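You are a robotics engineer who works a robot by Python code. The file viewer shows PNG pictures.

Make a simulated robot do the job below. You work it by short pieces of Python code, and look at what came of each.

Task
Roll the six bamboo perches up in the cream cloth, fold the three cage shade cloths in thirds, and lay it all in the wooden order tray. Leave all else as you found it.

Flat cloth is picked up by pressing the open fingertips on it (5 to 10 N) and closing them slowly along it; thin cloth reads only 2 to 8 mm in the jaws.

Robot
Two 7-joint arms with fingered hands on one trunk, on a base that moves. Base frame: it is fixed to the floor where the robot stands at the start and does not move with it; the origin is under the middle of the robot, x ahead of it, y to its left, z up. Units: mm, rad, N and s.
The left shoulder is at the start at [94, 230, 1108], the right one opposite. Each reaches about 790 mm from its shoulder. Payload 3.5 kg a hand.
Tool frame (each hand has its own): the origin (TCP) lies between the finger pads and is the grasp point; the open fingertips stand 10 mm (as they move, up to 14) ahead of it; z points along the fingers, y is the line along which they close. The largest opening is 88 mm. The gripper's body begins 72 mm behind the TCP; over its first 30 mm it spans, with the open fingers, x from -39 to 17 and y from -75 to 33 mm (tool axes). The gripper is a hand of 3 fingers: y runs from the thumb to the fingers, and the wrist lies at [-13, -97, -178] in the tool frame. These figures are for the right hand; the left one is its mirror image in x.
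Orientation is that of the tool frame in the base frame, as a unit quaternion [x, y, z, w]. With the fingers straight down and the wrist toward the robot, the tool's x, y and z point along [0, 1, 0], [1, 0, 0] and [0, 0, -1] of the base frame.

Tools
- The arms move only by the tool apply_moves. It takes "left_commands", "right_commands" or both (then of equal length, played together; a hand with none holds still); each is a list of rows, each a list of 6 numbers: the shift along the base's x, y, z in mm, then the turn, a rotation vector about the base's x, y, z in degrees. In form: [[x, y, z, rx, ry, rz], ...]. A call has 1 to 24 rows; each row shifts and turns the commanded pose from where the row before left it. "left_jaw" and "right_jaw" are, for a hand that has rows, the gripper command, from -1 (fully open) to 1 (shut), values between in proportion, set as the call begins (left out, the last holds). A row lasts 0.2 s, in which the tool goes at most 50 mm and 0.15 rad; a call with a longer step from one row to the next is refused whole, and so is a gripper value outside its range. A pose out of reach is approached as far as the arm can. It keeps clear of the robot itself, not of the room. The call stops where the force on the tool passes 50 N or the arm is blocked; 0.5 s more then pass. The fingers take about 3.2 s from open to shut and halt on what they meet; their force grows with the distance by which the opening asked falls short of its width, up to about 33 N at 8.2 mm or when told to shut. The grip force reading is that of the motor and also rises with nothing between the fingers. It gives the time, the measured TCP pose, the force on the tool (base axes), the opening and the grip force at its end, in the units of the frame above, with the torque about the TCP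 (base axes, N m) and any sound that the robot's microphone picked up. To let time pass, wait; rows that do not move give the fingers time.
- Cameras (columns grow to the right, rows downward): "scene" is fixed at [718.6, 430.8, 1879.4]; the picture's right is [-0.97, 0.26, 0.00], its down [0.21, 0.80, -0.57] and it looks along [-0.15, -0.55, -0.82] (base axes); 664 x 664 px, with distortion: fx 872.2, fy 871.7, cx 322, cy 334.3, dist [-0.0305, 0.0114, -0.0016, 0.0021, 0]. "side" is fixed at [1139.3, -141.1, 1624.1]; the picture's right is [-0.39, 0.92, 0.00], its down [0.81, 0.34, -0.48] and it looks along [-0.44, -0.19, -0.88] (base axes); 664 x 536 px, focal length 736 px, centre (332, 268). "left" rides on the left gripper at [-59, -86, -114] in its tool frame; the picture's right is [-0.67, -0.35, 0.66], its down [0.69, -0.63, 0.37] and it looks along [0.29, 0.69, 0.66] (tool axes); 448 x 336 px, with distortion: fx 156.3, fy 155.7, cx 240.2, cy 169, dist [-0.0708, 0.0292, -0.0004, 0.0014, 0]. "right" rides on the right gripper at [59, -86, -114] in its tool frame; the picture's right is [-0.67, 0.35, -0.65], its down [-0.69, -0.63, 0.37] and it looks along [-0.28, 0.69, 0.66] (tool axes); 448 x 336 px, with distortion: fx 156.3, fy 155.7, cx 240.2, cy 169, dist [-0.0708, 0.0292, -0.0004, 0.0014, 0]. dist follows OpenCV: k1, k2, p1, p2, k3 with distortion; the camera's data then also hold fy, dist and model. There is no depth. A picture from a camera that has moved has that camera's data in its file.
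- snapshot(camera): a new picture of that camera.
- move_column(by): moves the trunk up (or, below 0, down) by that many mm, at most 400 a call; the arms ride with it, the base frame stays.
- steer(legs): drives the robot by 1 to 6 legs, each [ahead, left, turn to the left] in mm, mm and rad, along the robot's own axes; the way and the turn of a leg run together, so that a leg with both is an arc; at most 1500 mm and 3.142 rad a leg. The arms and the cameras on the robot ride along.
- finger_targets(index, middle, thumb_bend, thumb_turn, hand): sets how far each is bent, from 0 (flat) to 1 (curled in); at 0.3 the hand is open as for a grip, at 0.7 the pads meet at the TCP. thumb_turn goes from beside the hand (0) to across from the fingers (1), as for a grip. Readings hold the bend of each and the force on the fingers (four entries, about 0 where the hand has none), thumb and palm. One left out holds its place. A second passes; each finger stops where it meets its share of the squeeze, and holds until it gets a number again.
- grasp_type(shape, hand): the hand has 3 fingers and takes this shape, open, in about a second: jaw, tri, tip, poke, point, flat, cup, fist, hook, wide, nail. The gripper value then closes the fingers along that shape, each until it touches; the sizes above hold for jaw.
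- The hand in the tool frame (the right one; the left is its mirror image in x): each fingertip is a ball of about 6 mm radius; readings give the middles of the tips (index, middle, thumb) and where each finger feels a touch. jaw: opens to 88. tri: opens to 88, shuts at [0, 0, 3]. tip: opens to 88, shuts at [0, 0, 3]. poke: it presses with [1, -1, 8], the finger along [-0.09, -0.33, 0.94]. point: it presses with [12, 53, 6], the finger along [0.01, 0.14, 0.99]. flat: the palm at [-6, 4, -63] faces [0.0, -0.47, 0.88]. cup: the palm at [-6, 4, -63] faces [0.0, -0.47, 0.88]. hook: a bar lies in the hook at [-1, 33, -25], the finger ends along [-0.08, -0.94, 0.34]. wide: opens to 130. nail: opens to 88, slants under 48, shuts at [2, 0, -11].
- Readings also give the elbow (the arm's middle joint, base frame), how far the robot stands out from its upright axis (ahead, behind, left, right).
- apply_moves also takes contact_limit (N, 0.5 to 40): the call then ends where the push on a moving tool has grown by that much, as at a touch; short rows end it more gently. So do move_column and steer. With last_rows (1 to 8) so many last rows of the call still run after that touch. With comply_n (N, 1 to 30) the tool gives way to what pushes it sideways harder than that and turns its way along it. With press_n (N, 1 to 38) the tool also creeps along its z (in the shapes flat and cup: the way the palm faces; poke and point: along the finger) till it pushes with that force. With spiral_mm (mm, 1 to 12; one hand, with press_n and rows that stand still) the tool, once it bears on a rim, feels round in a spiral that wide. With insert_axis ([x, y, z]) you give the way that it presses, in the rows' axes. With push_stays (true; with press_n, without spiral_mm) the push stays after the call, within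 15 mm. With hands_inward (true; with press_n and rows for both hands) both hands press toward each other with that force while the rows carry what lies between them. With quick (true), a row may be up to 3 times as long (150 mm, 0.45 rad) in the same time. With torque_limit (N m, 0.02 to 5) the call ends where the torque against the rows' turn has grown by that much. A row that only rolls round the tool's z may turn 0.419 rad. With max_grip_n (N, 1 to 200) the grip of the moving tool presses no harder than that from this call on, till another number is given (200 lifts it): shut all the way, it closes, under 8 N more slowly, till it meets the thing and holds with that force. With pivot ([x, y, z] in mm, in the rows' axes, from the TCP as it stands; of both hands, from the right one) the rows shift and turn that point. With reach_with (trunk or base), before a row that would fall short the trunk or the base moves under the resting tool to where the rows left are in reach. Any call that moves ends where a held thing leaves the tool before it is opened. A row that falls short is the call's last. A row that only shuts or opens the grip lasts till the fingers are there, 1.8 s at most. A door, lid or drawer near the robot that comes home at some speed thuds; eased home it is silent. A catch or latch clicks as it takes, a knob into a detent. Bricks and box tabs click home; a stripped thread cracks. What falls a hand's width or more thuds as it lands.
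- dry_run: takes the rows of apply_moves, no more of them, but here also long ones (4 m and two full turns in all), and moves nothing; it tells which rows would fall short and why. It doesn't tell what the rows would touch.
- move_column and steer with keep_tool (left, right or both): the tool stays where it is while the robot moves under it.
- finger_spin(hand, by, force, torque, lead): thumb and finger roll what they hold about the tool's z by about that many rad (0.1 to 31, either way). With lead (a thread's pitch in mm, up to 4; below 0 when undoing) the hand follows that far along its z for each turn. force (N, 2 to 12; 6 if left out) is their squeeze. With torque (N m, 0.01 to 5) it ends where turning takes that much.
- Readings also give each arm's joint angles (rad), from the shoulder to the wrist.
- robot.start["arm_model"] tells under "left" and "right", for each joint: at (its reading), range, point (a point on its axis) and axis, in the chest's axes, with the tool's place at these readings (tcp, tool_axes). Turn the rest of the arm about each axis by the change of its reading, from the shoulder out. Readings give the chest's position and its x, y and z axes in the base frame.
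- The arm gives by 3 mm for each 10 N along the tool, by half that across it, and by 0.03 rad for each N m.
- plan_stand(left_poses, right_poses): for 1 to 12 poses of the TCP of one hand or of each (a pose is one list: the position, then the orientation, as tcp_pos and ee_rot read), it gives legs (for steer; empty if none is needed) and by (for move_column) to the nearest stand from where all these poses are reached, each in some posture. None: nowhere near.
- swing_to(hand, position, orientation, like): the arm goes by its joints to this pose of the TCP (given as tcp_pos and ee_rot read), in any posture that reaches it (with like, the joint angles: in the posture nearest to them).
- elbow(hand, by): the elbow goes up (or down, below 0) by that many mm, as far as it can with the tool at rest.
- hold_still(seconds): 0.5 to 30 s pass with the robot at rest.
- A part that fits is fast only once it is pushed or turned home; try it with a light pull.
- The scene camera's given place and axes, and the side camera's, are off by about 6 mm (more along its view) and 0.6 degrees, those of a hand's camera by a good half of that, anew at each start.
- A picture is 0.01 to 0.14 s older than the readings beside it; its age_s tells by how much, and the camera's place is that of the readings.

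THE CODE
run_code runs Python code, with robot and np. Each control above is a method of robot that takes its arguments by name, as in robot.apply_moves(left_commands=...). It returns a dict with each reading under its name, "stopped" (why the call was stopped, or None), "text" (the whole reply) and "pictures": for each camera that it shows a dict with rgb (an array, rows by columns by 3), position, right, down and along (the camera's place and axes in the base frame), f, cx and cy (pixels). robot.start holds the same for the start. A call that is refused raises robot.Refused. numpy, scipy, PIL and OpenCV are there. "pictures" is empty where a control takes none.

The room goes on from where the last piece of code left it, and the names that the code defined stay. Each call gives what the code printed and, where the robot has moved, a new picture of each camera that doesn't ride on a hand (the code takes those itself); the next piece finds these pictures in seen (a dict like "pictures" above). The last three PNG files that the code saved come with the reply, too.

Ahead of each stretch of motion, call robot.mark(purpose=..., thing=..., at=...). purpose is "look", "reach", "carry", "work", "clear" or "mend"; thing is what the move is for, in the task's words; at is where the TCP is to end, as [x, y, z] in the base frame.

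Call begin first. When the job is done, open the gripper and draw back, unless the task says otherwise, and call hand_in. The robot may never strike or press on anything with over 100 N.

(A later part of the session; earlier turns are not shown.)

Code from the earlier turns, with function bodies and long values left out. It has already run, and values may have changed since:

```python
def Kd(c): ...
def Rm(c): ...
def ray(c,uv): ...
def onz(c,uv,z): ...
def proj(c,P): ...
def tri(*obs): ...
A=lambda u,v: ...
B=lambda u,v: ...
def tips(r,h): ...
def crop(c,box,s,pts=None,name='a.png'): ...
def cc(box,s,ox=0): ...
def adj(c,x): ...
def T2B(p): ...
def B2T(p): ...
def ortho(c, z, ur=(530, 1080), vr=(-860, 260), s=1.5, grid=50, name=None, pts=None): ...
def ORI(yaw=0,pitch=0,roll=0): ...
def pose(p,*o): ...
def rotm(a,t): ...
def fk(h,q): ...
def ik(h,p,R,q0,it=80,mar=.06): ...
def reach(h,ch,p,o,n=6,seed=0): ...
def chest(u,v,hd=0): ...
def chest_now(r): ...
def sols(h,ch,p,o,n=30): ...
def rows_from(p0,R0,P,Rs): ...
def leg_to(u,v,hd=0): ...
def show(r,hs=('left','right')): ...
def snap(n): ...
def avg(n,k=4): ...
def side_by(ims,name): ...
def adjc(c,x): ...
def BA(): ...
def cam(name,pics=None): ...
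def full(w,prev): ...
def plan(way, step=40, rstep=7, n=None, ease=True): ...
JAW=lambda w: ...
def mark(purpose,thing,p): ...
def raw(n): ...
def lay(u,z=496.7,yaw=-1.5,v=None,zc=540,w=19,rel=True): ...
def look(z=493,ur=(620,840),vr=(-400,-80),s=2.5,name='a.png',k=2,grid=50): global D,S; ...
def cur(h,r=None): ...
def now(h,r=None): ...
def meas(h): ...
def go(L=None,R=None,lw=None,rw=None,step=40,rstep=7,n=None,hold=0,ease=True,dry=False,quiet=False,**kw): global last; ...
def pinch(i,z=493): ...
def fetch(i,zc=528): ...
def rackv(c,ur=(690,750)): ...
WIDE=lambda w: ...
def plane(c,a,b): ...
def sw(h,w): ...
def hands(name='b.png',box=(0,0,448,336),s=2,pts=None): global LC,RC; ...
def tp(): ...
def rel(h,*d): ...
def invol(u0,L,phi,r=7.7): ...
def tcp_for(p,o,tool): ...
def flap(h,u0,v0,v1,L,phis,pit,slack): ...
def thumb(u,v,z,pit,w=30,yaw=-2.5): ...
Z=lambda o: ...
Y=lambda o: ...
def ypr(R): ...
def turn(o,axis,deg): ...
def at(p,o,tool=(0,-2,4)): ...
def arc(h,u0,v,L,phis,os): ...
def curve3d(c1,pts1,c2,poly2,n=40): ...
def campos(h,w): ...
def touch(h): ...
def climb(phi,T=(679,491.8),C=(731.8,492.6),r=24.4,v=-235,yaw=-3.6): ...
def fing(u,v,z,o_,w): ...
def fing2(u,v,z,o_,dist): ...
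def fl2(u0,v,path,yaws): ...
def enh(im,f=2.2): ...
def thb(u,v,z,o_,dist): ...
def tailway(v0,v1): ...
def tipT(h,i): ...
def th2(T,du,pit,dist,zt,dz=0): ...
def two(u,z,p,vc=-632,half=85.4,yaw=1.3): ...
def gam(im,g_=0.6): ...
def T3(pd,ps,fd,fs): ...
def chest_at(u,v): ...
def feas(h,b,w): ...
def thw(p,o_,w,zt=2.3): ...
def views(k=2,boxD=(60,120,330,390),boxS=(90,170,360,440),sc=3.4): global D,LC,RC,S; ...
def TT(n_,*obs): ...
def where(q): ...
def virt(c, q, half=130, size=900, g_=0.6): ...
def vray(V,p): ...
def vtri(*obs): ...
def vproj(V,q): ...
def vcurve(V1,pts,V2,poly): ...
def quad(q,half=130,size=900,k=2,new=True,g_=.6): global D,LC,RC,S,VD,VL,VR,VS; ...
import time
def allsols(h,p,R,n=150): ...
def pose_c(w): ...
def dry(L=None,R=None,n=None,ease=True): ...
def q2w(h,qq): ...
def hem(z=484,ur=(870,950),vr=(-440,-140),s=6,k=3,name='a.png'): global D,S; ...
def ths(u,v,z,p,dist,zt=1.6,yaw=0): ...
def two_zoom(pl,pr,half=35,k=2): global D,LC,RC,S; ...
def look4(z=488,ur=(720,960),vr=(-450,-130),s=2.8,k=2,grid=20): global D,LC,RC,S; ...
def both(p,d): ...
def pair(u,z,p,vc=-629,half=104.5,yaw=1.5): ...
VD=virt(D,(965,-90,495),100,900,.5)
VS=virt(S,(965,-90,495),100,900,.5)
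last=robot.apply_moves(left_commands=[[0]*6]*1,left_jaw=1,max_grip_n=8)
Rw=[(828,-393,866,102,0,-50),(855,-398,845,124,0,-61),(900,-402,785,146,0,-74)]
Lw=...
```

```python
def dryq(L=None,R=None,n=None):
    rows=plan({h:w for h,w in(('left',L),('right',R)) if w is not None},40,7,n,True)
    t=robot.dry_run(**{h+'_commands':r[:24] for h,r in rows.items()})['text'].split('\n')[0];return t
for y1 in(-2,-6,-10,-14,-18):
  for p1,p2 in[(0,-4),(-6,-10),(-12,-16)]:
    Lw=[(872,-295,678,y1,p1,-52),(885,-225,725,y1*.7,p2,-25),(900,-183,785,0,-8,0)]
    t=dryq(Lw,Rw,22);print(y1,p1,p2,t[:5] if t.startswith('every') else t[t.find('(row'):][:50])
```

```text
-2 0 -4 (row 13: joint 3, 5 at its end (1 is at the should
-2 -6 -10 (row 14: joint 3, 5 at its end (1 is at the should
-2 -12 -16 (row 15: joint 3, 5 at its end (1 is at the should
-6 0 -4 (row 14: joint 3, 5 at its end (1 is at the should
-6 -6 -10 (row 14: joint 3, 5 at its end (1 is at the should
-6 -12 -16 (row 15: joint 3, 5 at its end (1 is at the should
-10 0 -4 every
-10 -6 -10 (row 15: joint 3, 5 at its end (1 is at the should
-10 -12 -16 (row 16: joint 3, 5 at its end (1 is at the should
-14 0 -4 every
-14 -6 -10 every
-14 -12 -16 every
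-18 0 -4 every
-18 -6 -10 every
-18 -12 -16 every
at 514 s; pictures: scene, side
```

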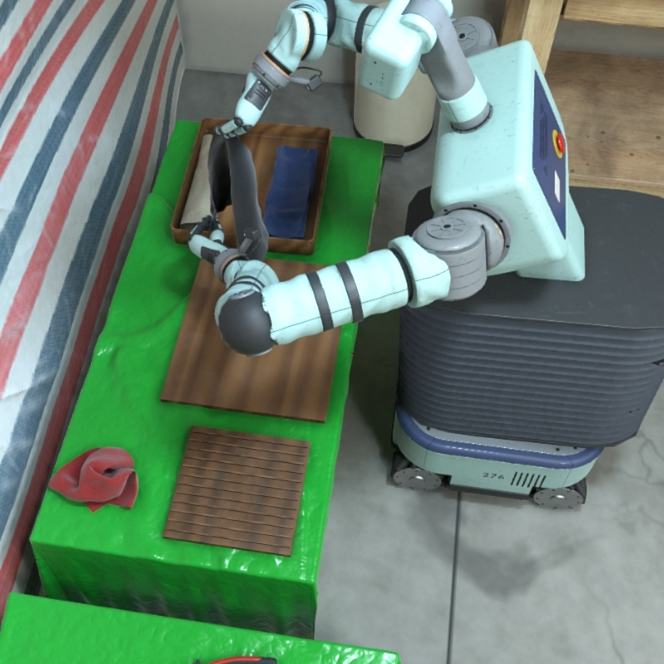

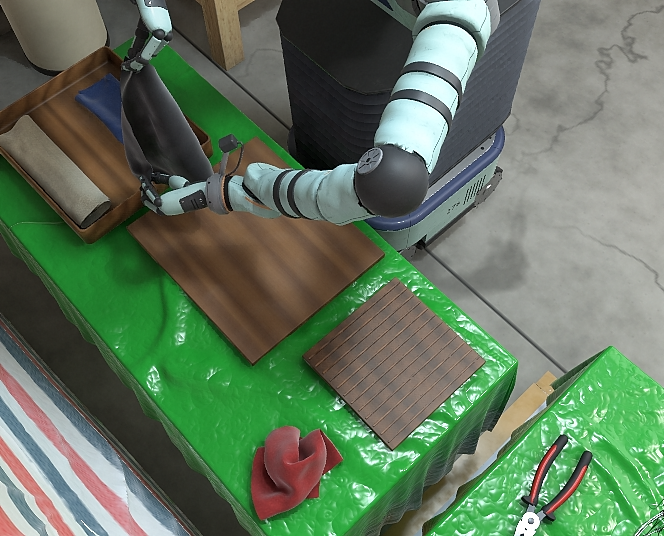

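```python
Lw=[(872,-295,678,-17,-6,-52),(885,-225,725,-12,-10,-25),(900,-183,785,0,-8,0)]
mark('carry','grey shade cloth',Lw[-1])
if dry(Lw,Rw,22): go(L=Lw,R=Rw,n=22)
print(last['right_joint angles'],last['left_joint angles'])
quad((895,-292,660),190,k=1,g_=.5)
```

```text
22 ['every row is in reach']
L T [ 899.6  -181.75  784.8 ] ypr [ 0.22 -7.89 -0.11] F [ 0.06 -0.63 -1.4 ] w 0.0 g 8.1 ff [0.0, 0.0, 0.0, 0.1, 0.0, 0.1]
R T [ 900.9  -400.52  784.2 ] ypr [146.22   0.29 -73.92] F [-2.24  2.62  2.9 ] w 0.0 g 8.0 ff [0.1, 0.0, 0.1, 0.0, 0.0, 0.0]
t 519.0
[1.297, 0.548, -0.19, 1.431, 2.32, -1.613, -1.887] [2.213, 1.386, -1.611, 2.009, 1.401, -1.295, 1.693]
at 521 s; pictures: scene, side, a.png, b.png
```

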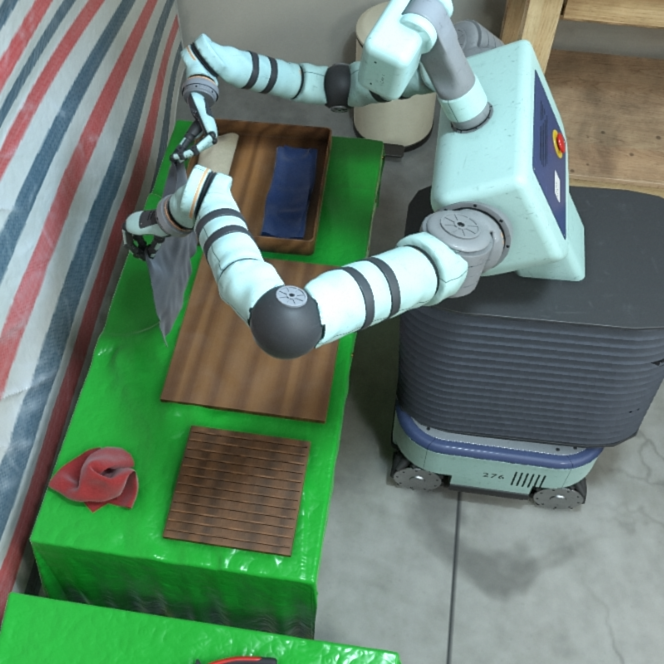

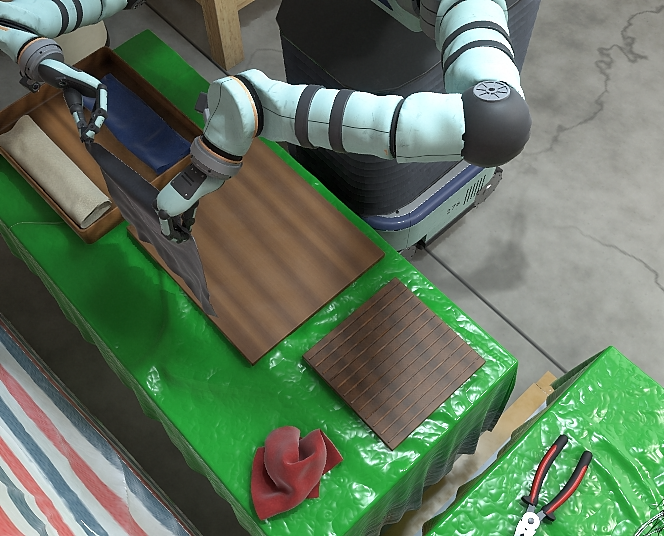

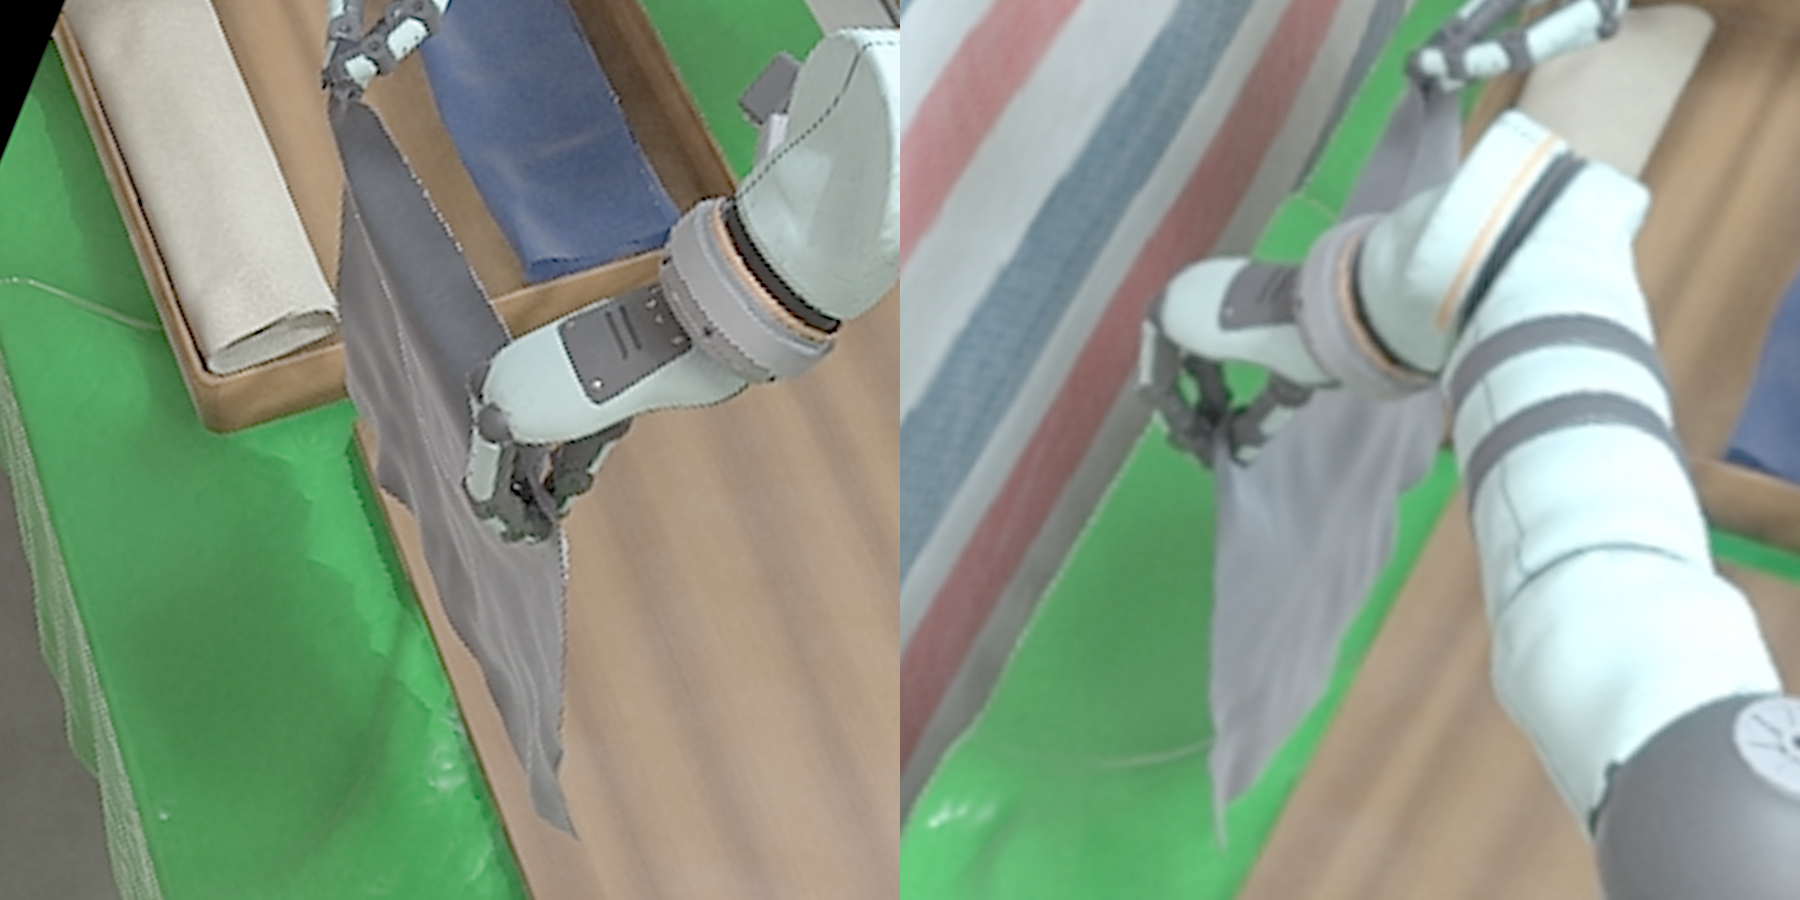

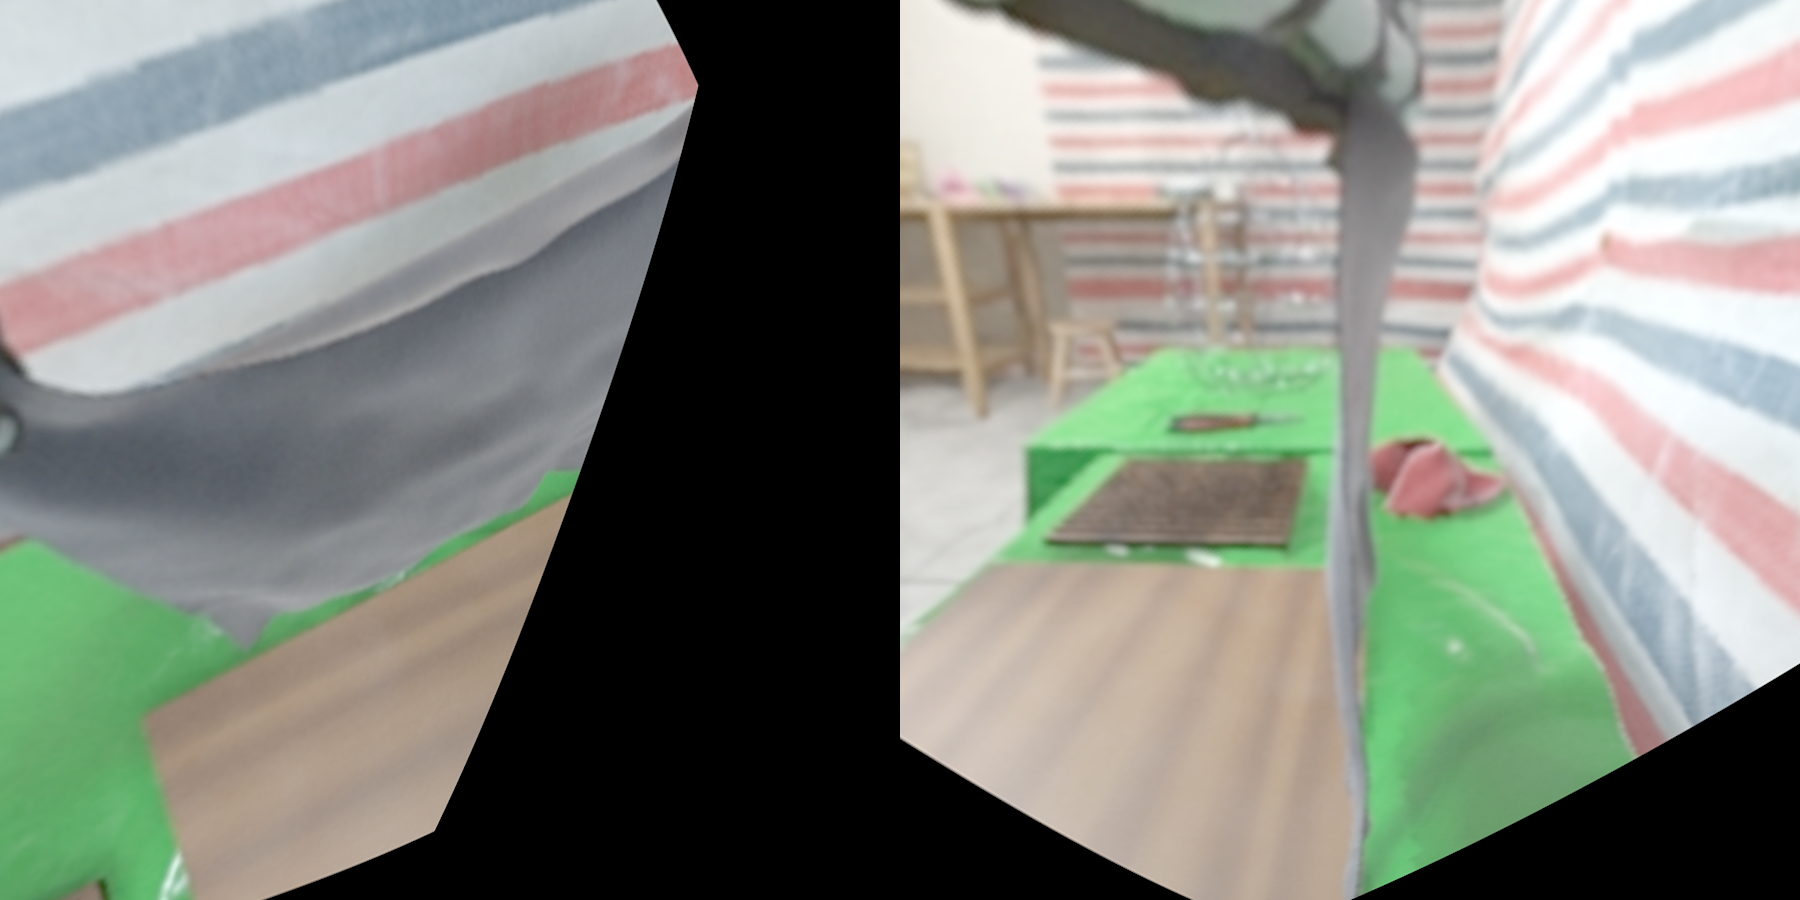

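```python
print(vtri((VD,(578,840)),(VS,(320,850)),(VL,(247,650))))
Lw=[(935,-180,760,0,-5,2)];Rw=[(935,-408,760,143,0,-74)]
mark('carry','grey shade cloth',Lw[-1])
if dry(Lw,Rw,6): go(L=Lw,R=Rw,n=6)
time.sleep(1)
quad((935,-295,720),140,k=1,g_=.5)
```

```text
(array([ 889.6, -158. ,  544.7]), [7.8, 7.8, 5.1])
6 ['every row is in reach']
L T [ 934.87 -179.54  758.6 ] ypr [-0.09 -5.17  1.83] F [ 0.05 -0.85  0.1 ] w 0.0 g 7.9 ff [0.1, 0.0, 0.0, 0.1, 0.0, 0.0]
R T [ 936.71 -406.81  758.9 ] ypr [143.51   0.24 -74.2 ] F [-1.94  4.94  2.7 ] w 0.0 g 8.4 ff [0.2, 0.0, 0.0, 0.1, 0.0, 0.1]
t 522.2
at 523 s; pictures: scene, side, a.png, b.png
```

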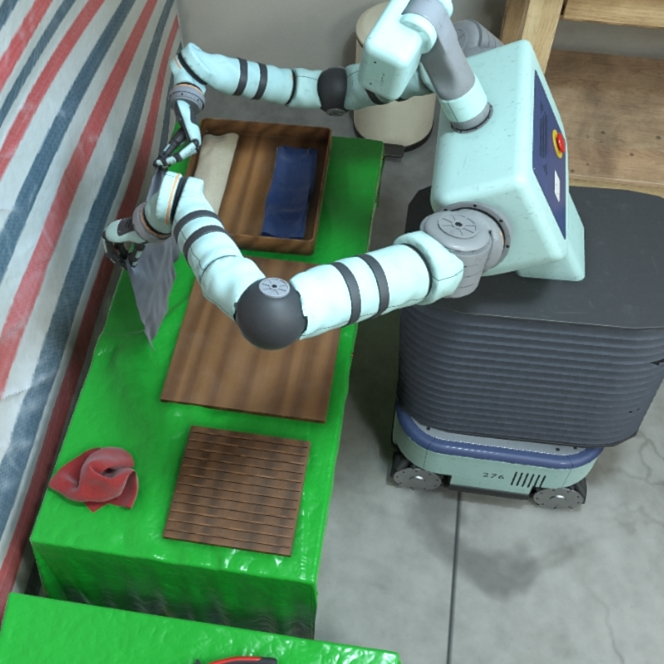

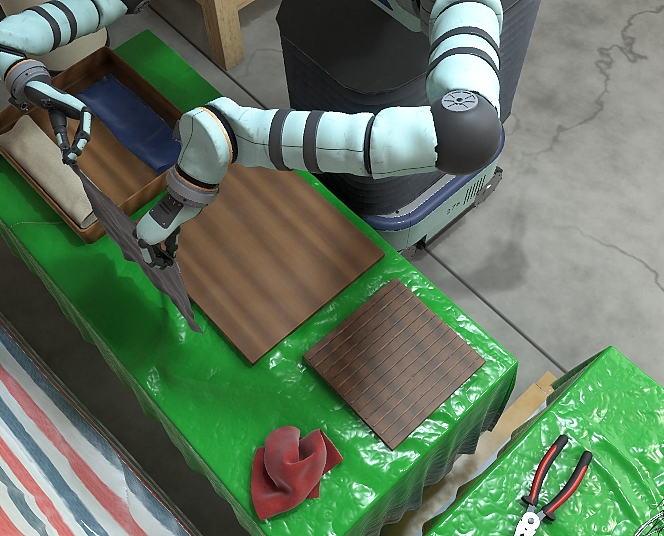

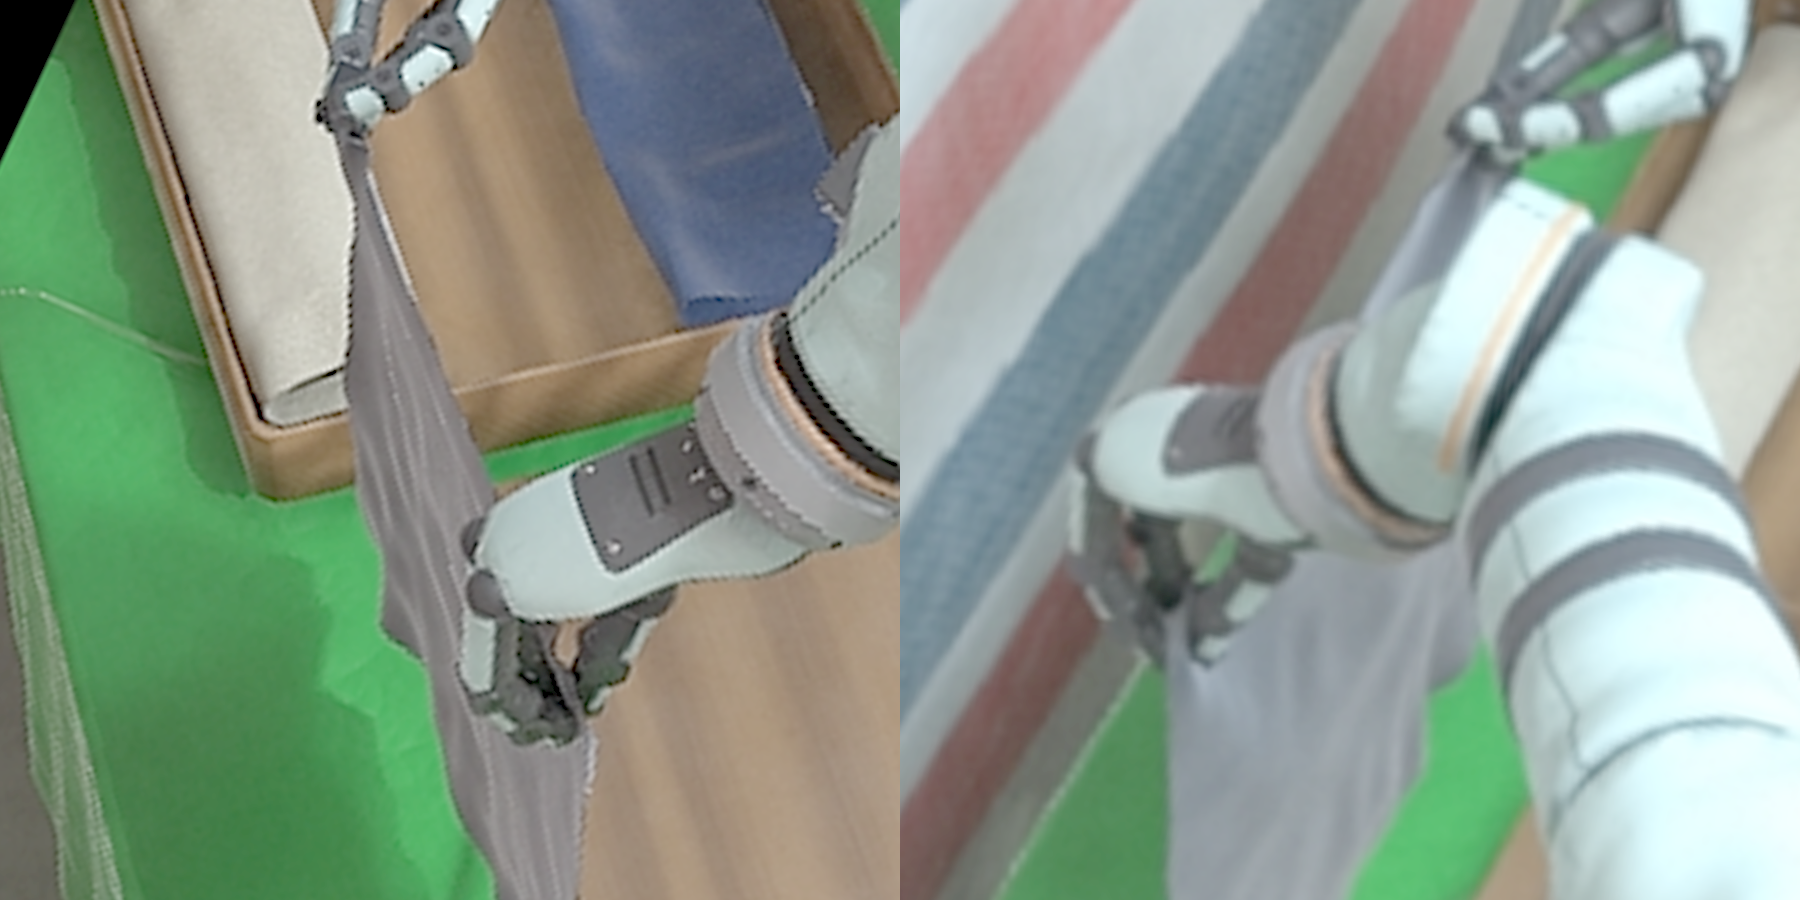

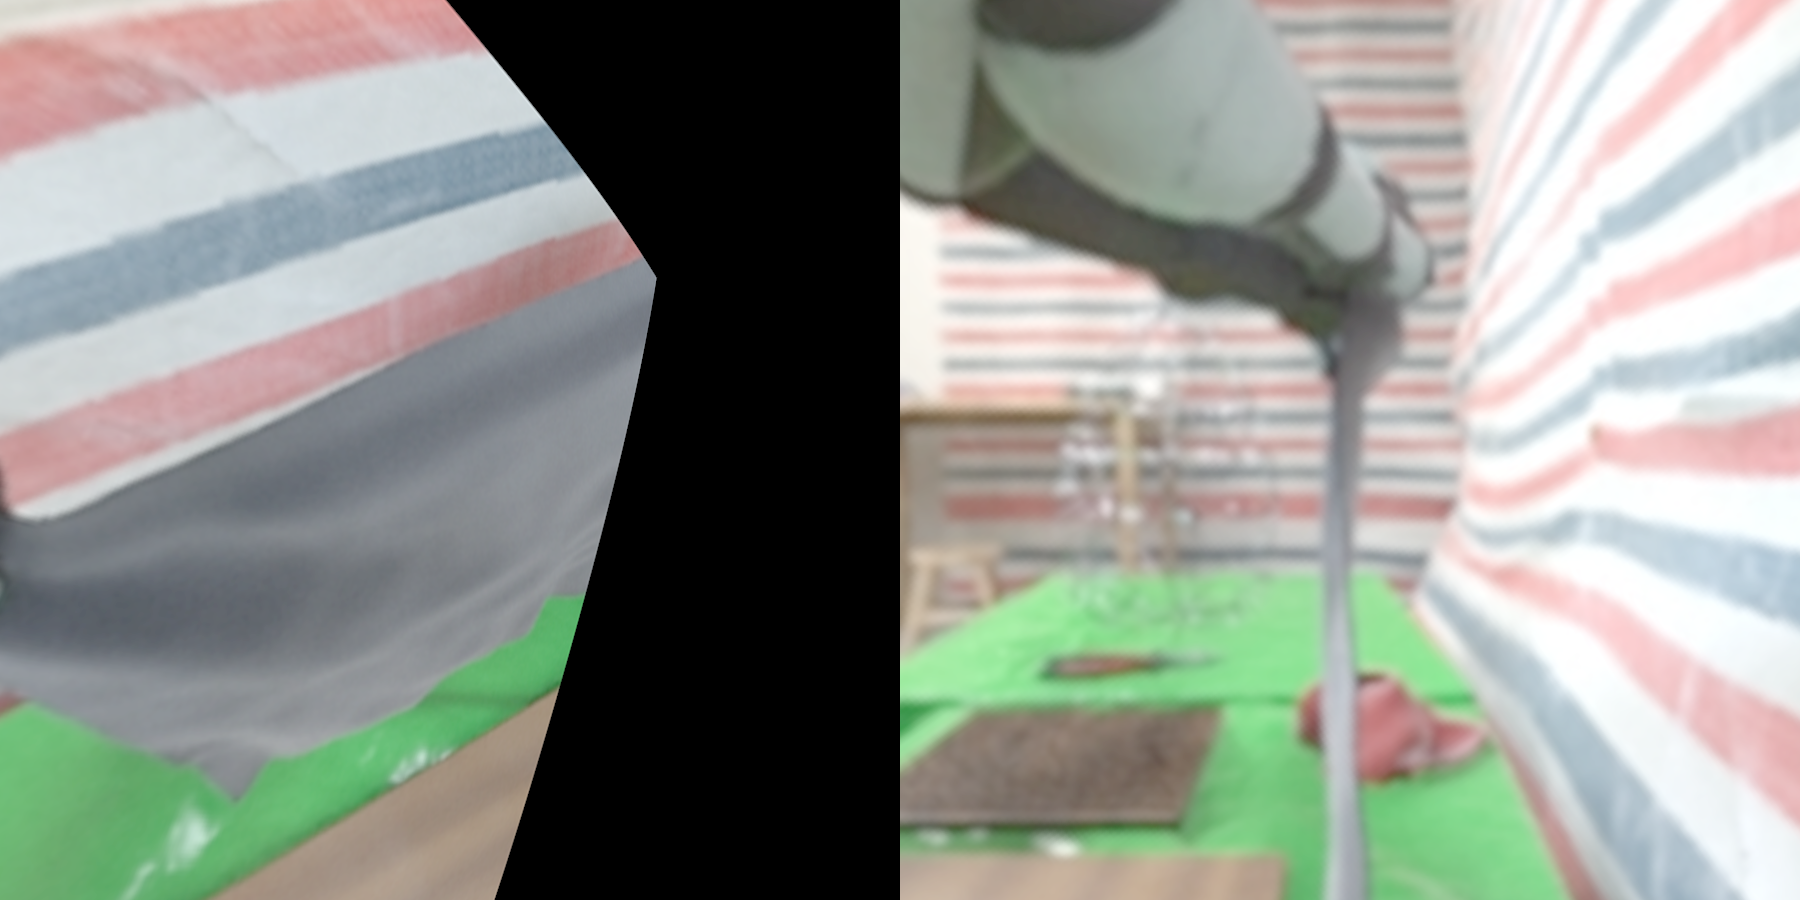

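```python
P=[(944,727),(895,703),(852,682),(778,636),(729,595)]
pl=[-4,-8,-10,-12,-7];pr=[0,5,10,17,20];yr=[143,144,146,148,148]
Lw=[(u,-179,z,0,a,1) for (u,z),a in zip(P,pl)]
Rw=[(u,-407,z,y,a,-74) for (u,z),a,y in zip(P,pr,yr)]
mark('work','grey shade cloth',Lw[-1])
if dry(Lw,Rw,21): go(L=Lw,R=Rw,n=21)
print(last['right_joint angles'],last['left_joint angles'])
look(486,(680,980),(-470,-110),2.5,name='b.png')
hem(z=482)
```

```text
21 ['every row is in reach']
L T [ 728.72 -178.27  594.7 ] ypr [-0.14 -6.89  0.7 ] F [ 0.8  -1.83 -0.9 ] w 0.0 g 7.9 ff [0.0, 0.0, 0.0, 0.0, 0.1, 0.0]
R T [ 729.81 -405.32  594.2 ] ypr [148.26  19.95 -73.81] F [-0.7   6.35  1.4 ] w 0.0 g 8.6 ff [0.1, 0.0, 0.1, 0.0, 0.0, 0.0]
t 527.8
[0.599, 0.466, -0.255, 2.002, 1.838, -1.489, -2.25] [1.698, 1.36, -1.787, 2.508, 0.705, -1.606, 2.407]
at 528 s; pictures: scene, side, b.png, a.png
```

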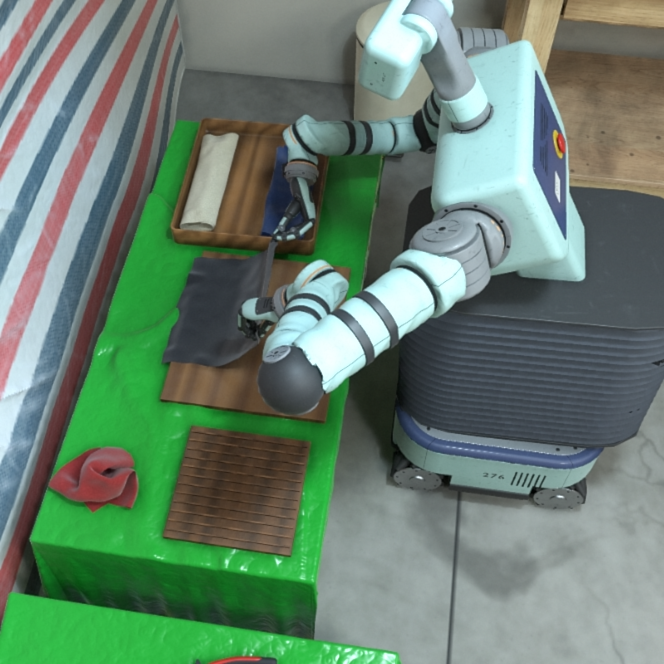

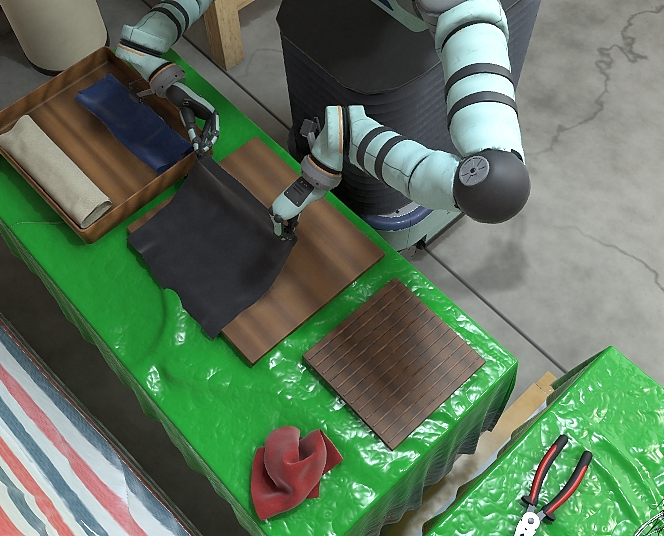

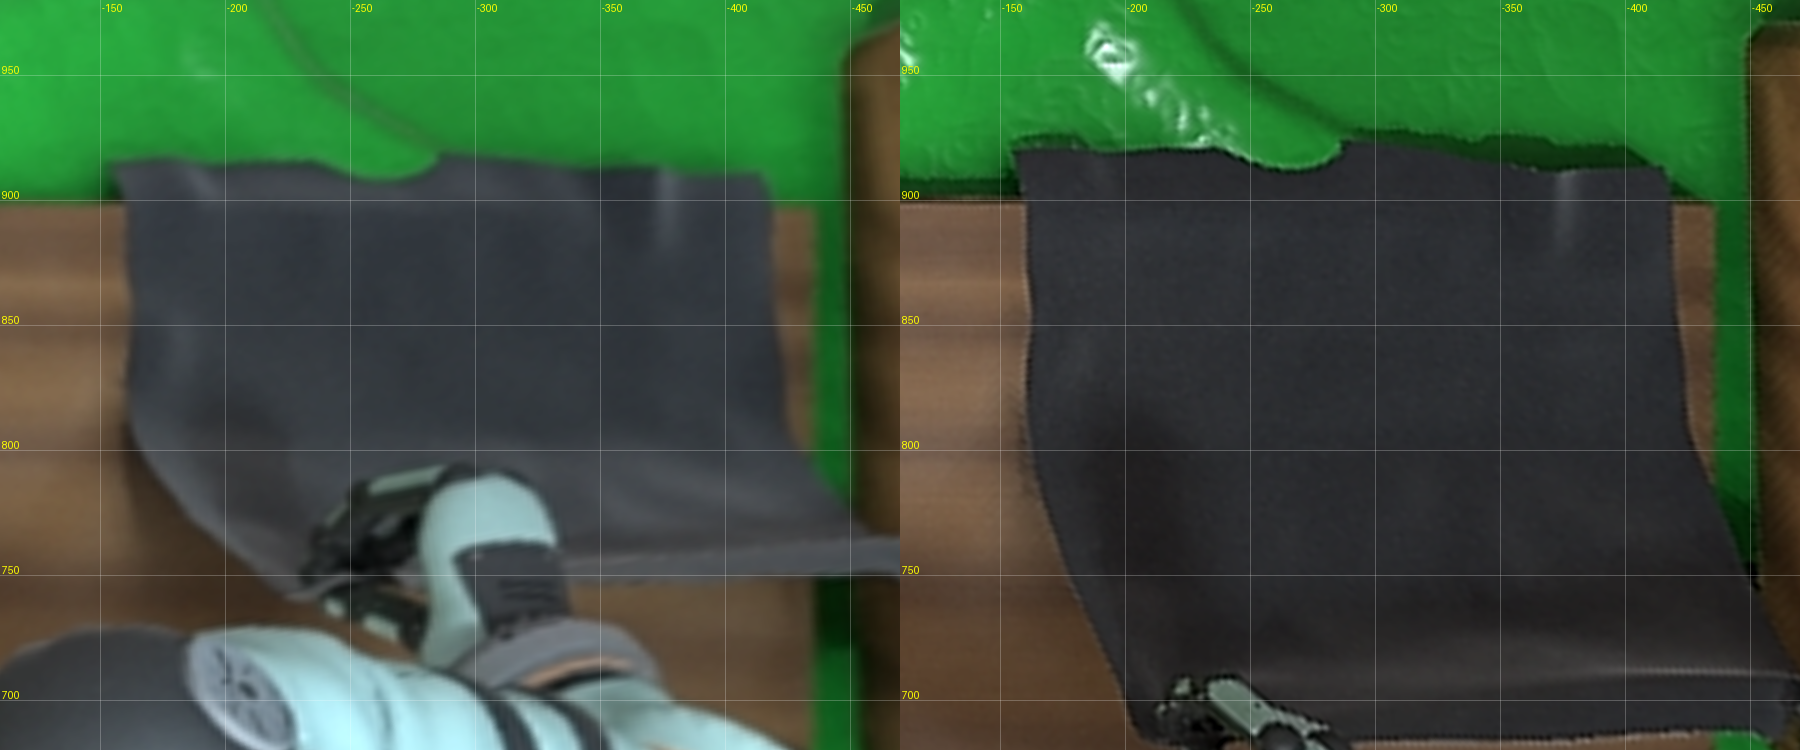

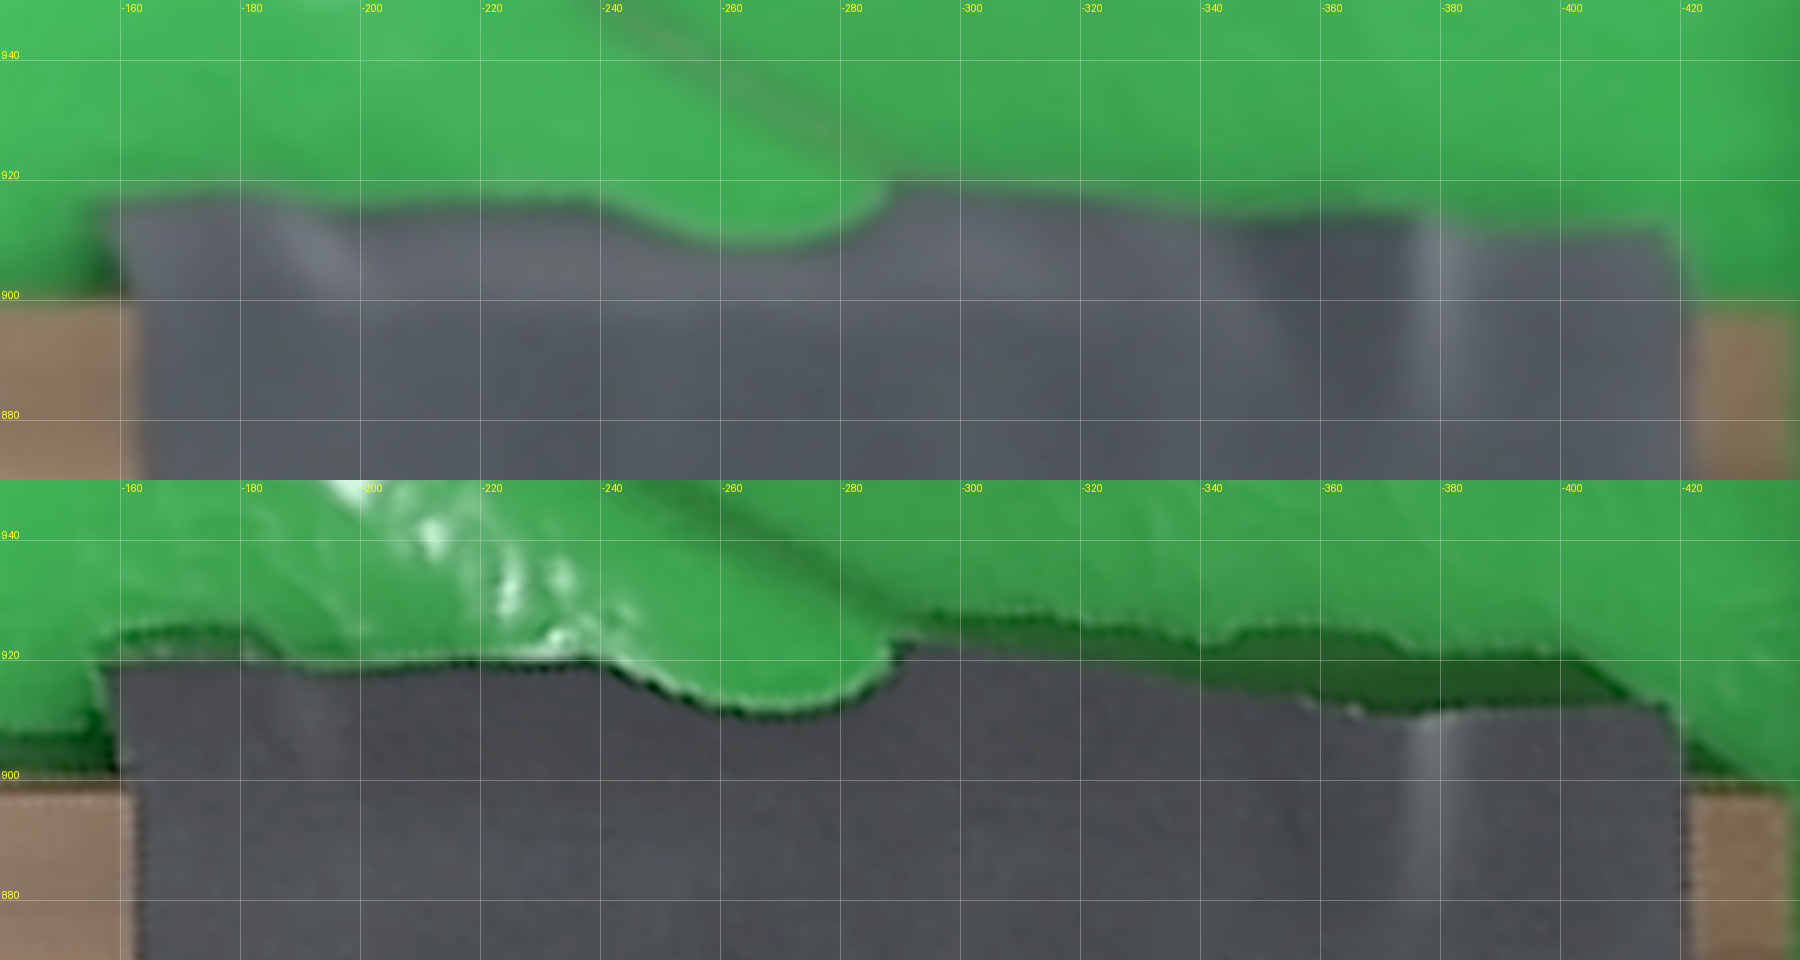

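```python
Lw=[(715,-179,592,0,-2,1)];Rw=[(724,-406,592,148,20,-74)]
mark('work','grey shade cloth first fold',(793,-178,501))
if dry(Lw,Rw,4): go(L=Lw,R=Rw,n=4)
hem(z=485)
```

```text
4 ['every row is in reach']
L T [ 714.65 -178.3   591.9 ] ypr [-0.09 -2.28  0.97] F [ 0.57 -2.04 -0.5 ] w 0.0 g 7.9 ff [0.1, 0.1, 0.1, 0.0, 0.0, 0.0]
R T [ 725.5 -404.7  591.6] ypr [148.3   19.93 -73.72] F [-0.45  4.28  0.7 ] w 0.0 g 8.3 ff [0.0, 0.0, 0.1, 0.0, 0.0, 0.0]
t 529.1
at 529 s; pictures: scene, side, a.png
```

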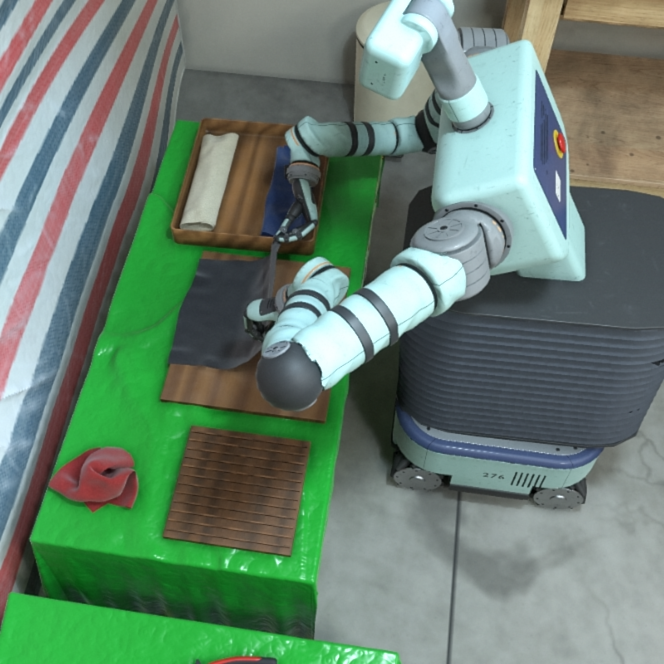

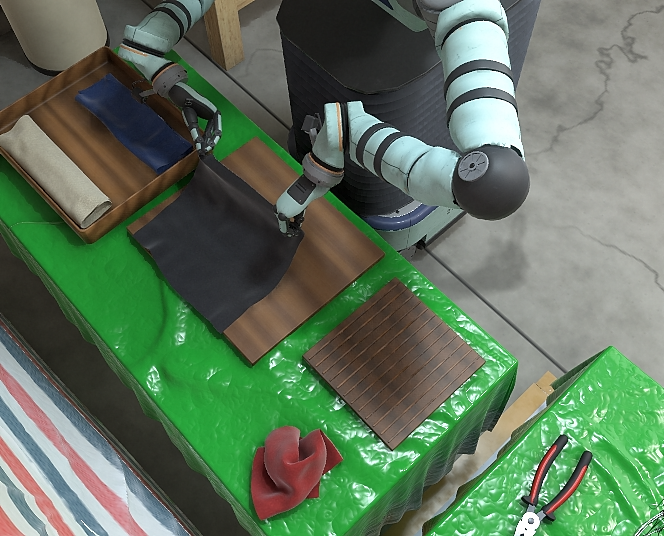

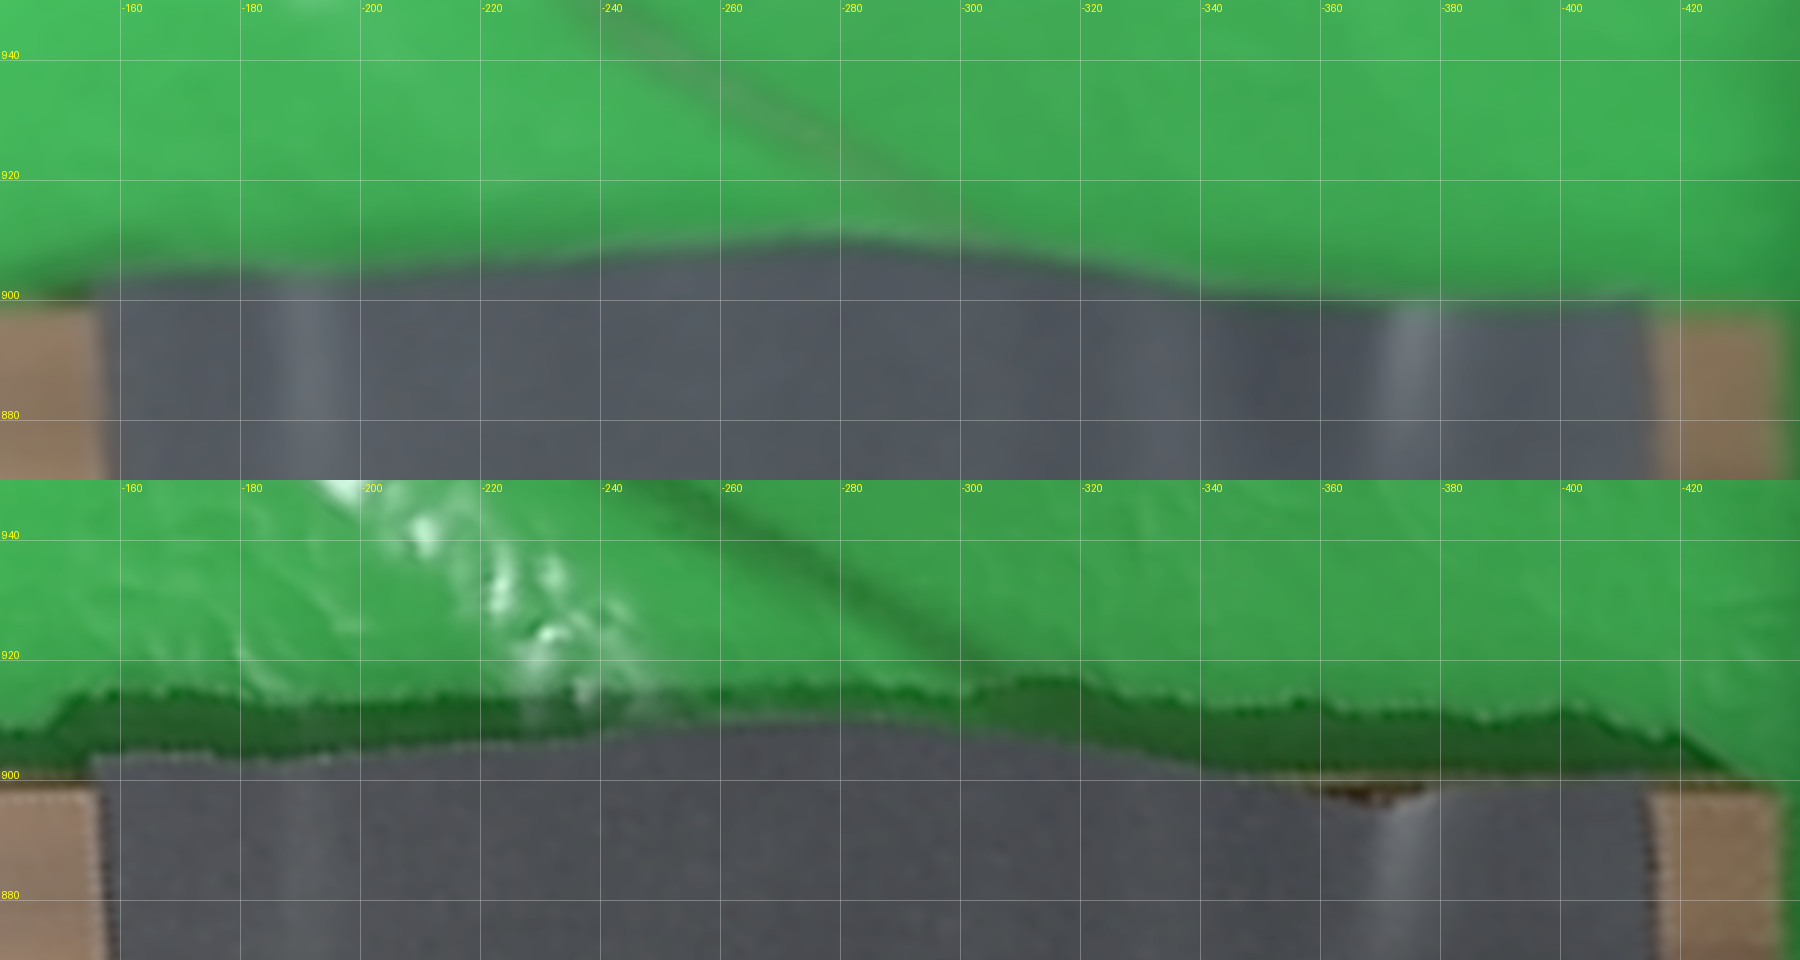

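```python
Lw=[(719,-178,566,0,1,0),(732,-177,551,0,6,0),(765,-176,534,0,18,0),(792,-175,501,0,30,0)]
Rw=[(722,-405,566,143,13,-72),(732,-404,551,134,5,-64),(765,-402,534,112,-10,-40),(792,-399,501,90,-22,0)]
mark('work','grey shade cloth first fold',Lw[-1])
if dry(Lw,Rw,20): go(L=Lw,R=Rw,n=20)
look4(z=488,ur=(690,930))
hands('c.png')
```

```text
20 ['every row is in reach']
L T [ 792.63 -173.7   501.  ] ypr [-0.05 30.09 -0.28] F [0.37 0.16 0.4 ] w 0.0 g 7.9 ff [0.0, 0.1, 0.0, 0.1, 0.0, 0.1]
R T [ 792.63 -398.5   500.8 ] ypr [ 90.23 -22.05  -0.15] F [-1.59  1.38  0.4 ] w 0.0 g 8.0 ff [0.0, 0.0, 0.0, 0.0, 0.0, 0.0]
t 534.0
at 534 s; pictures: scene, side, a.png, b.png, c.png
```

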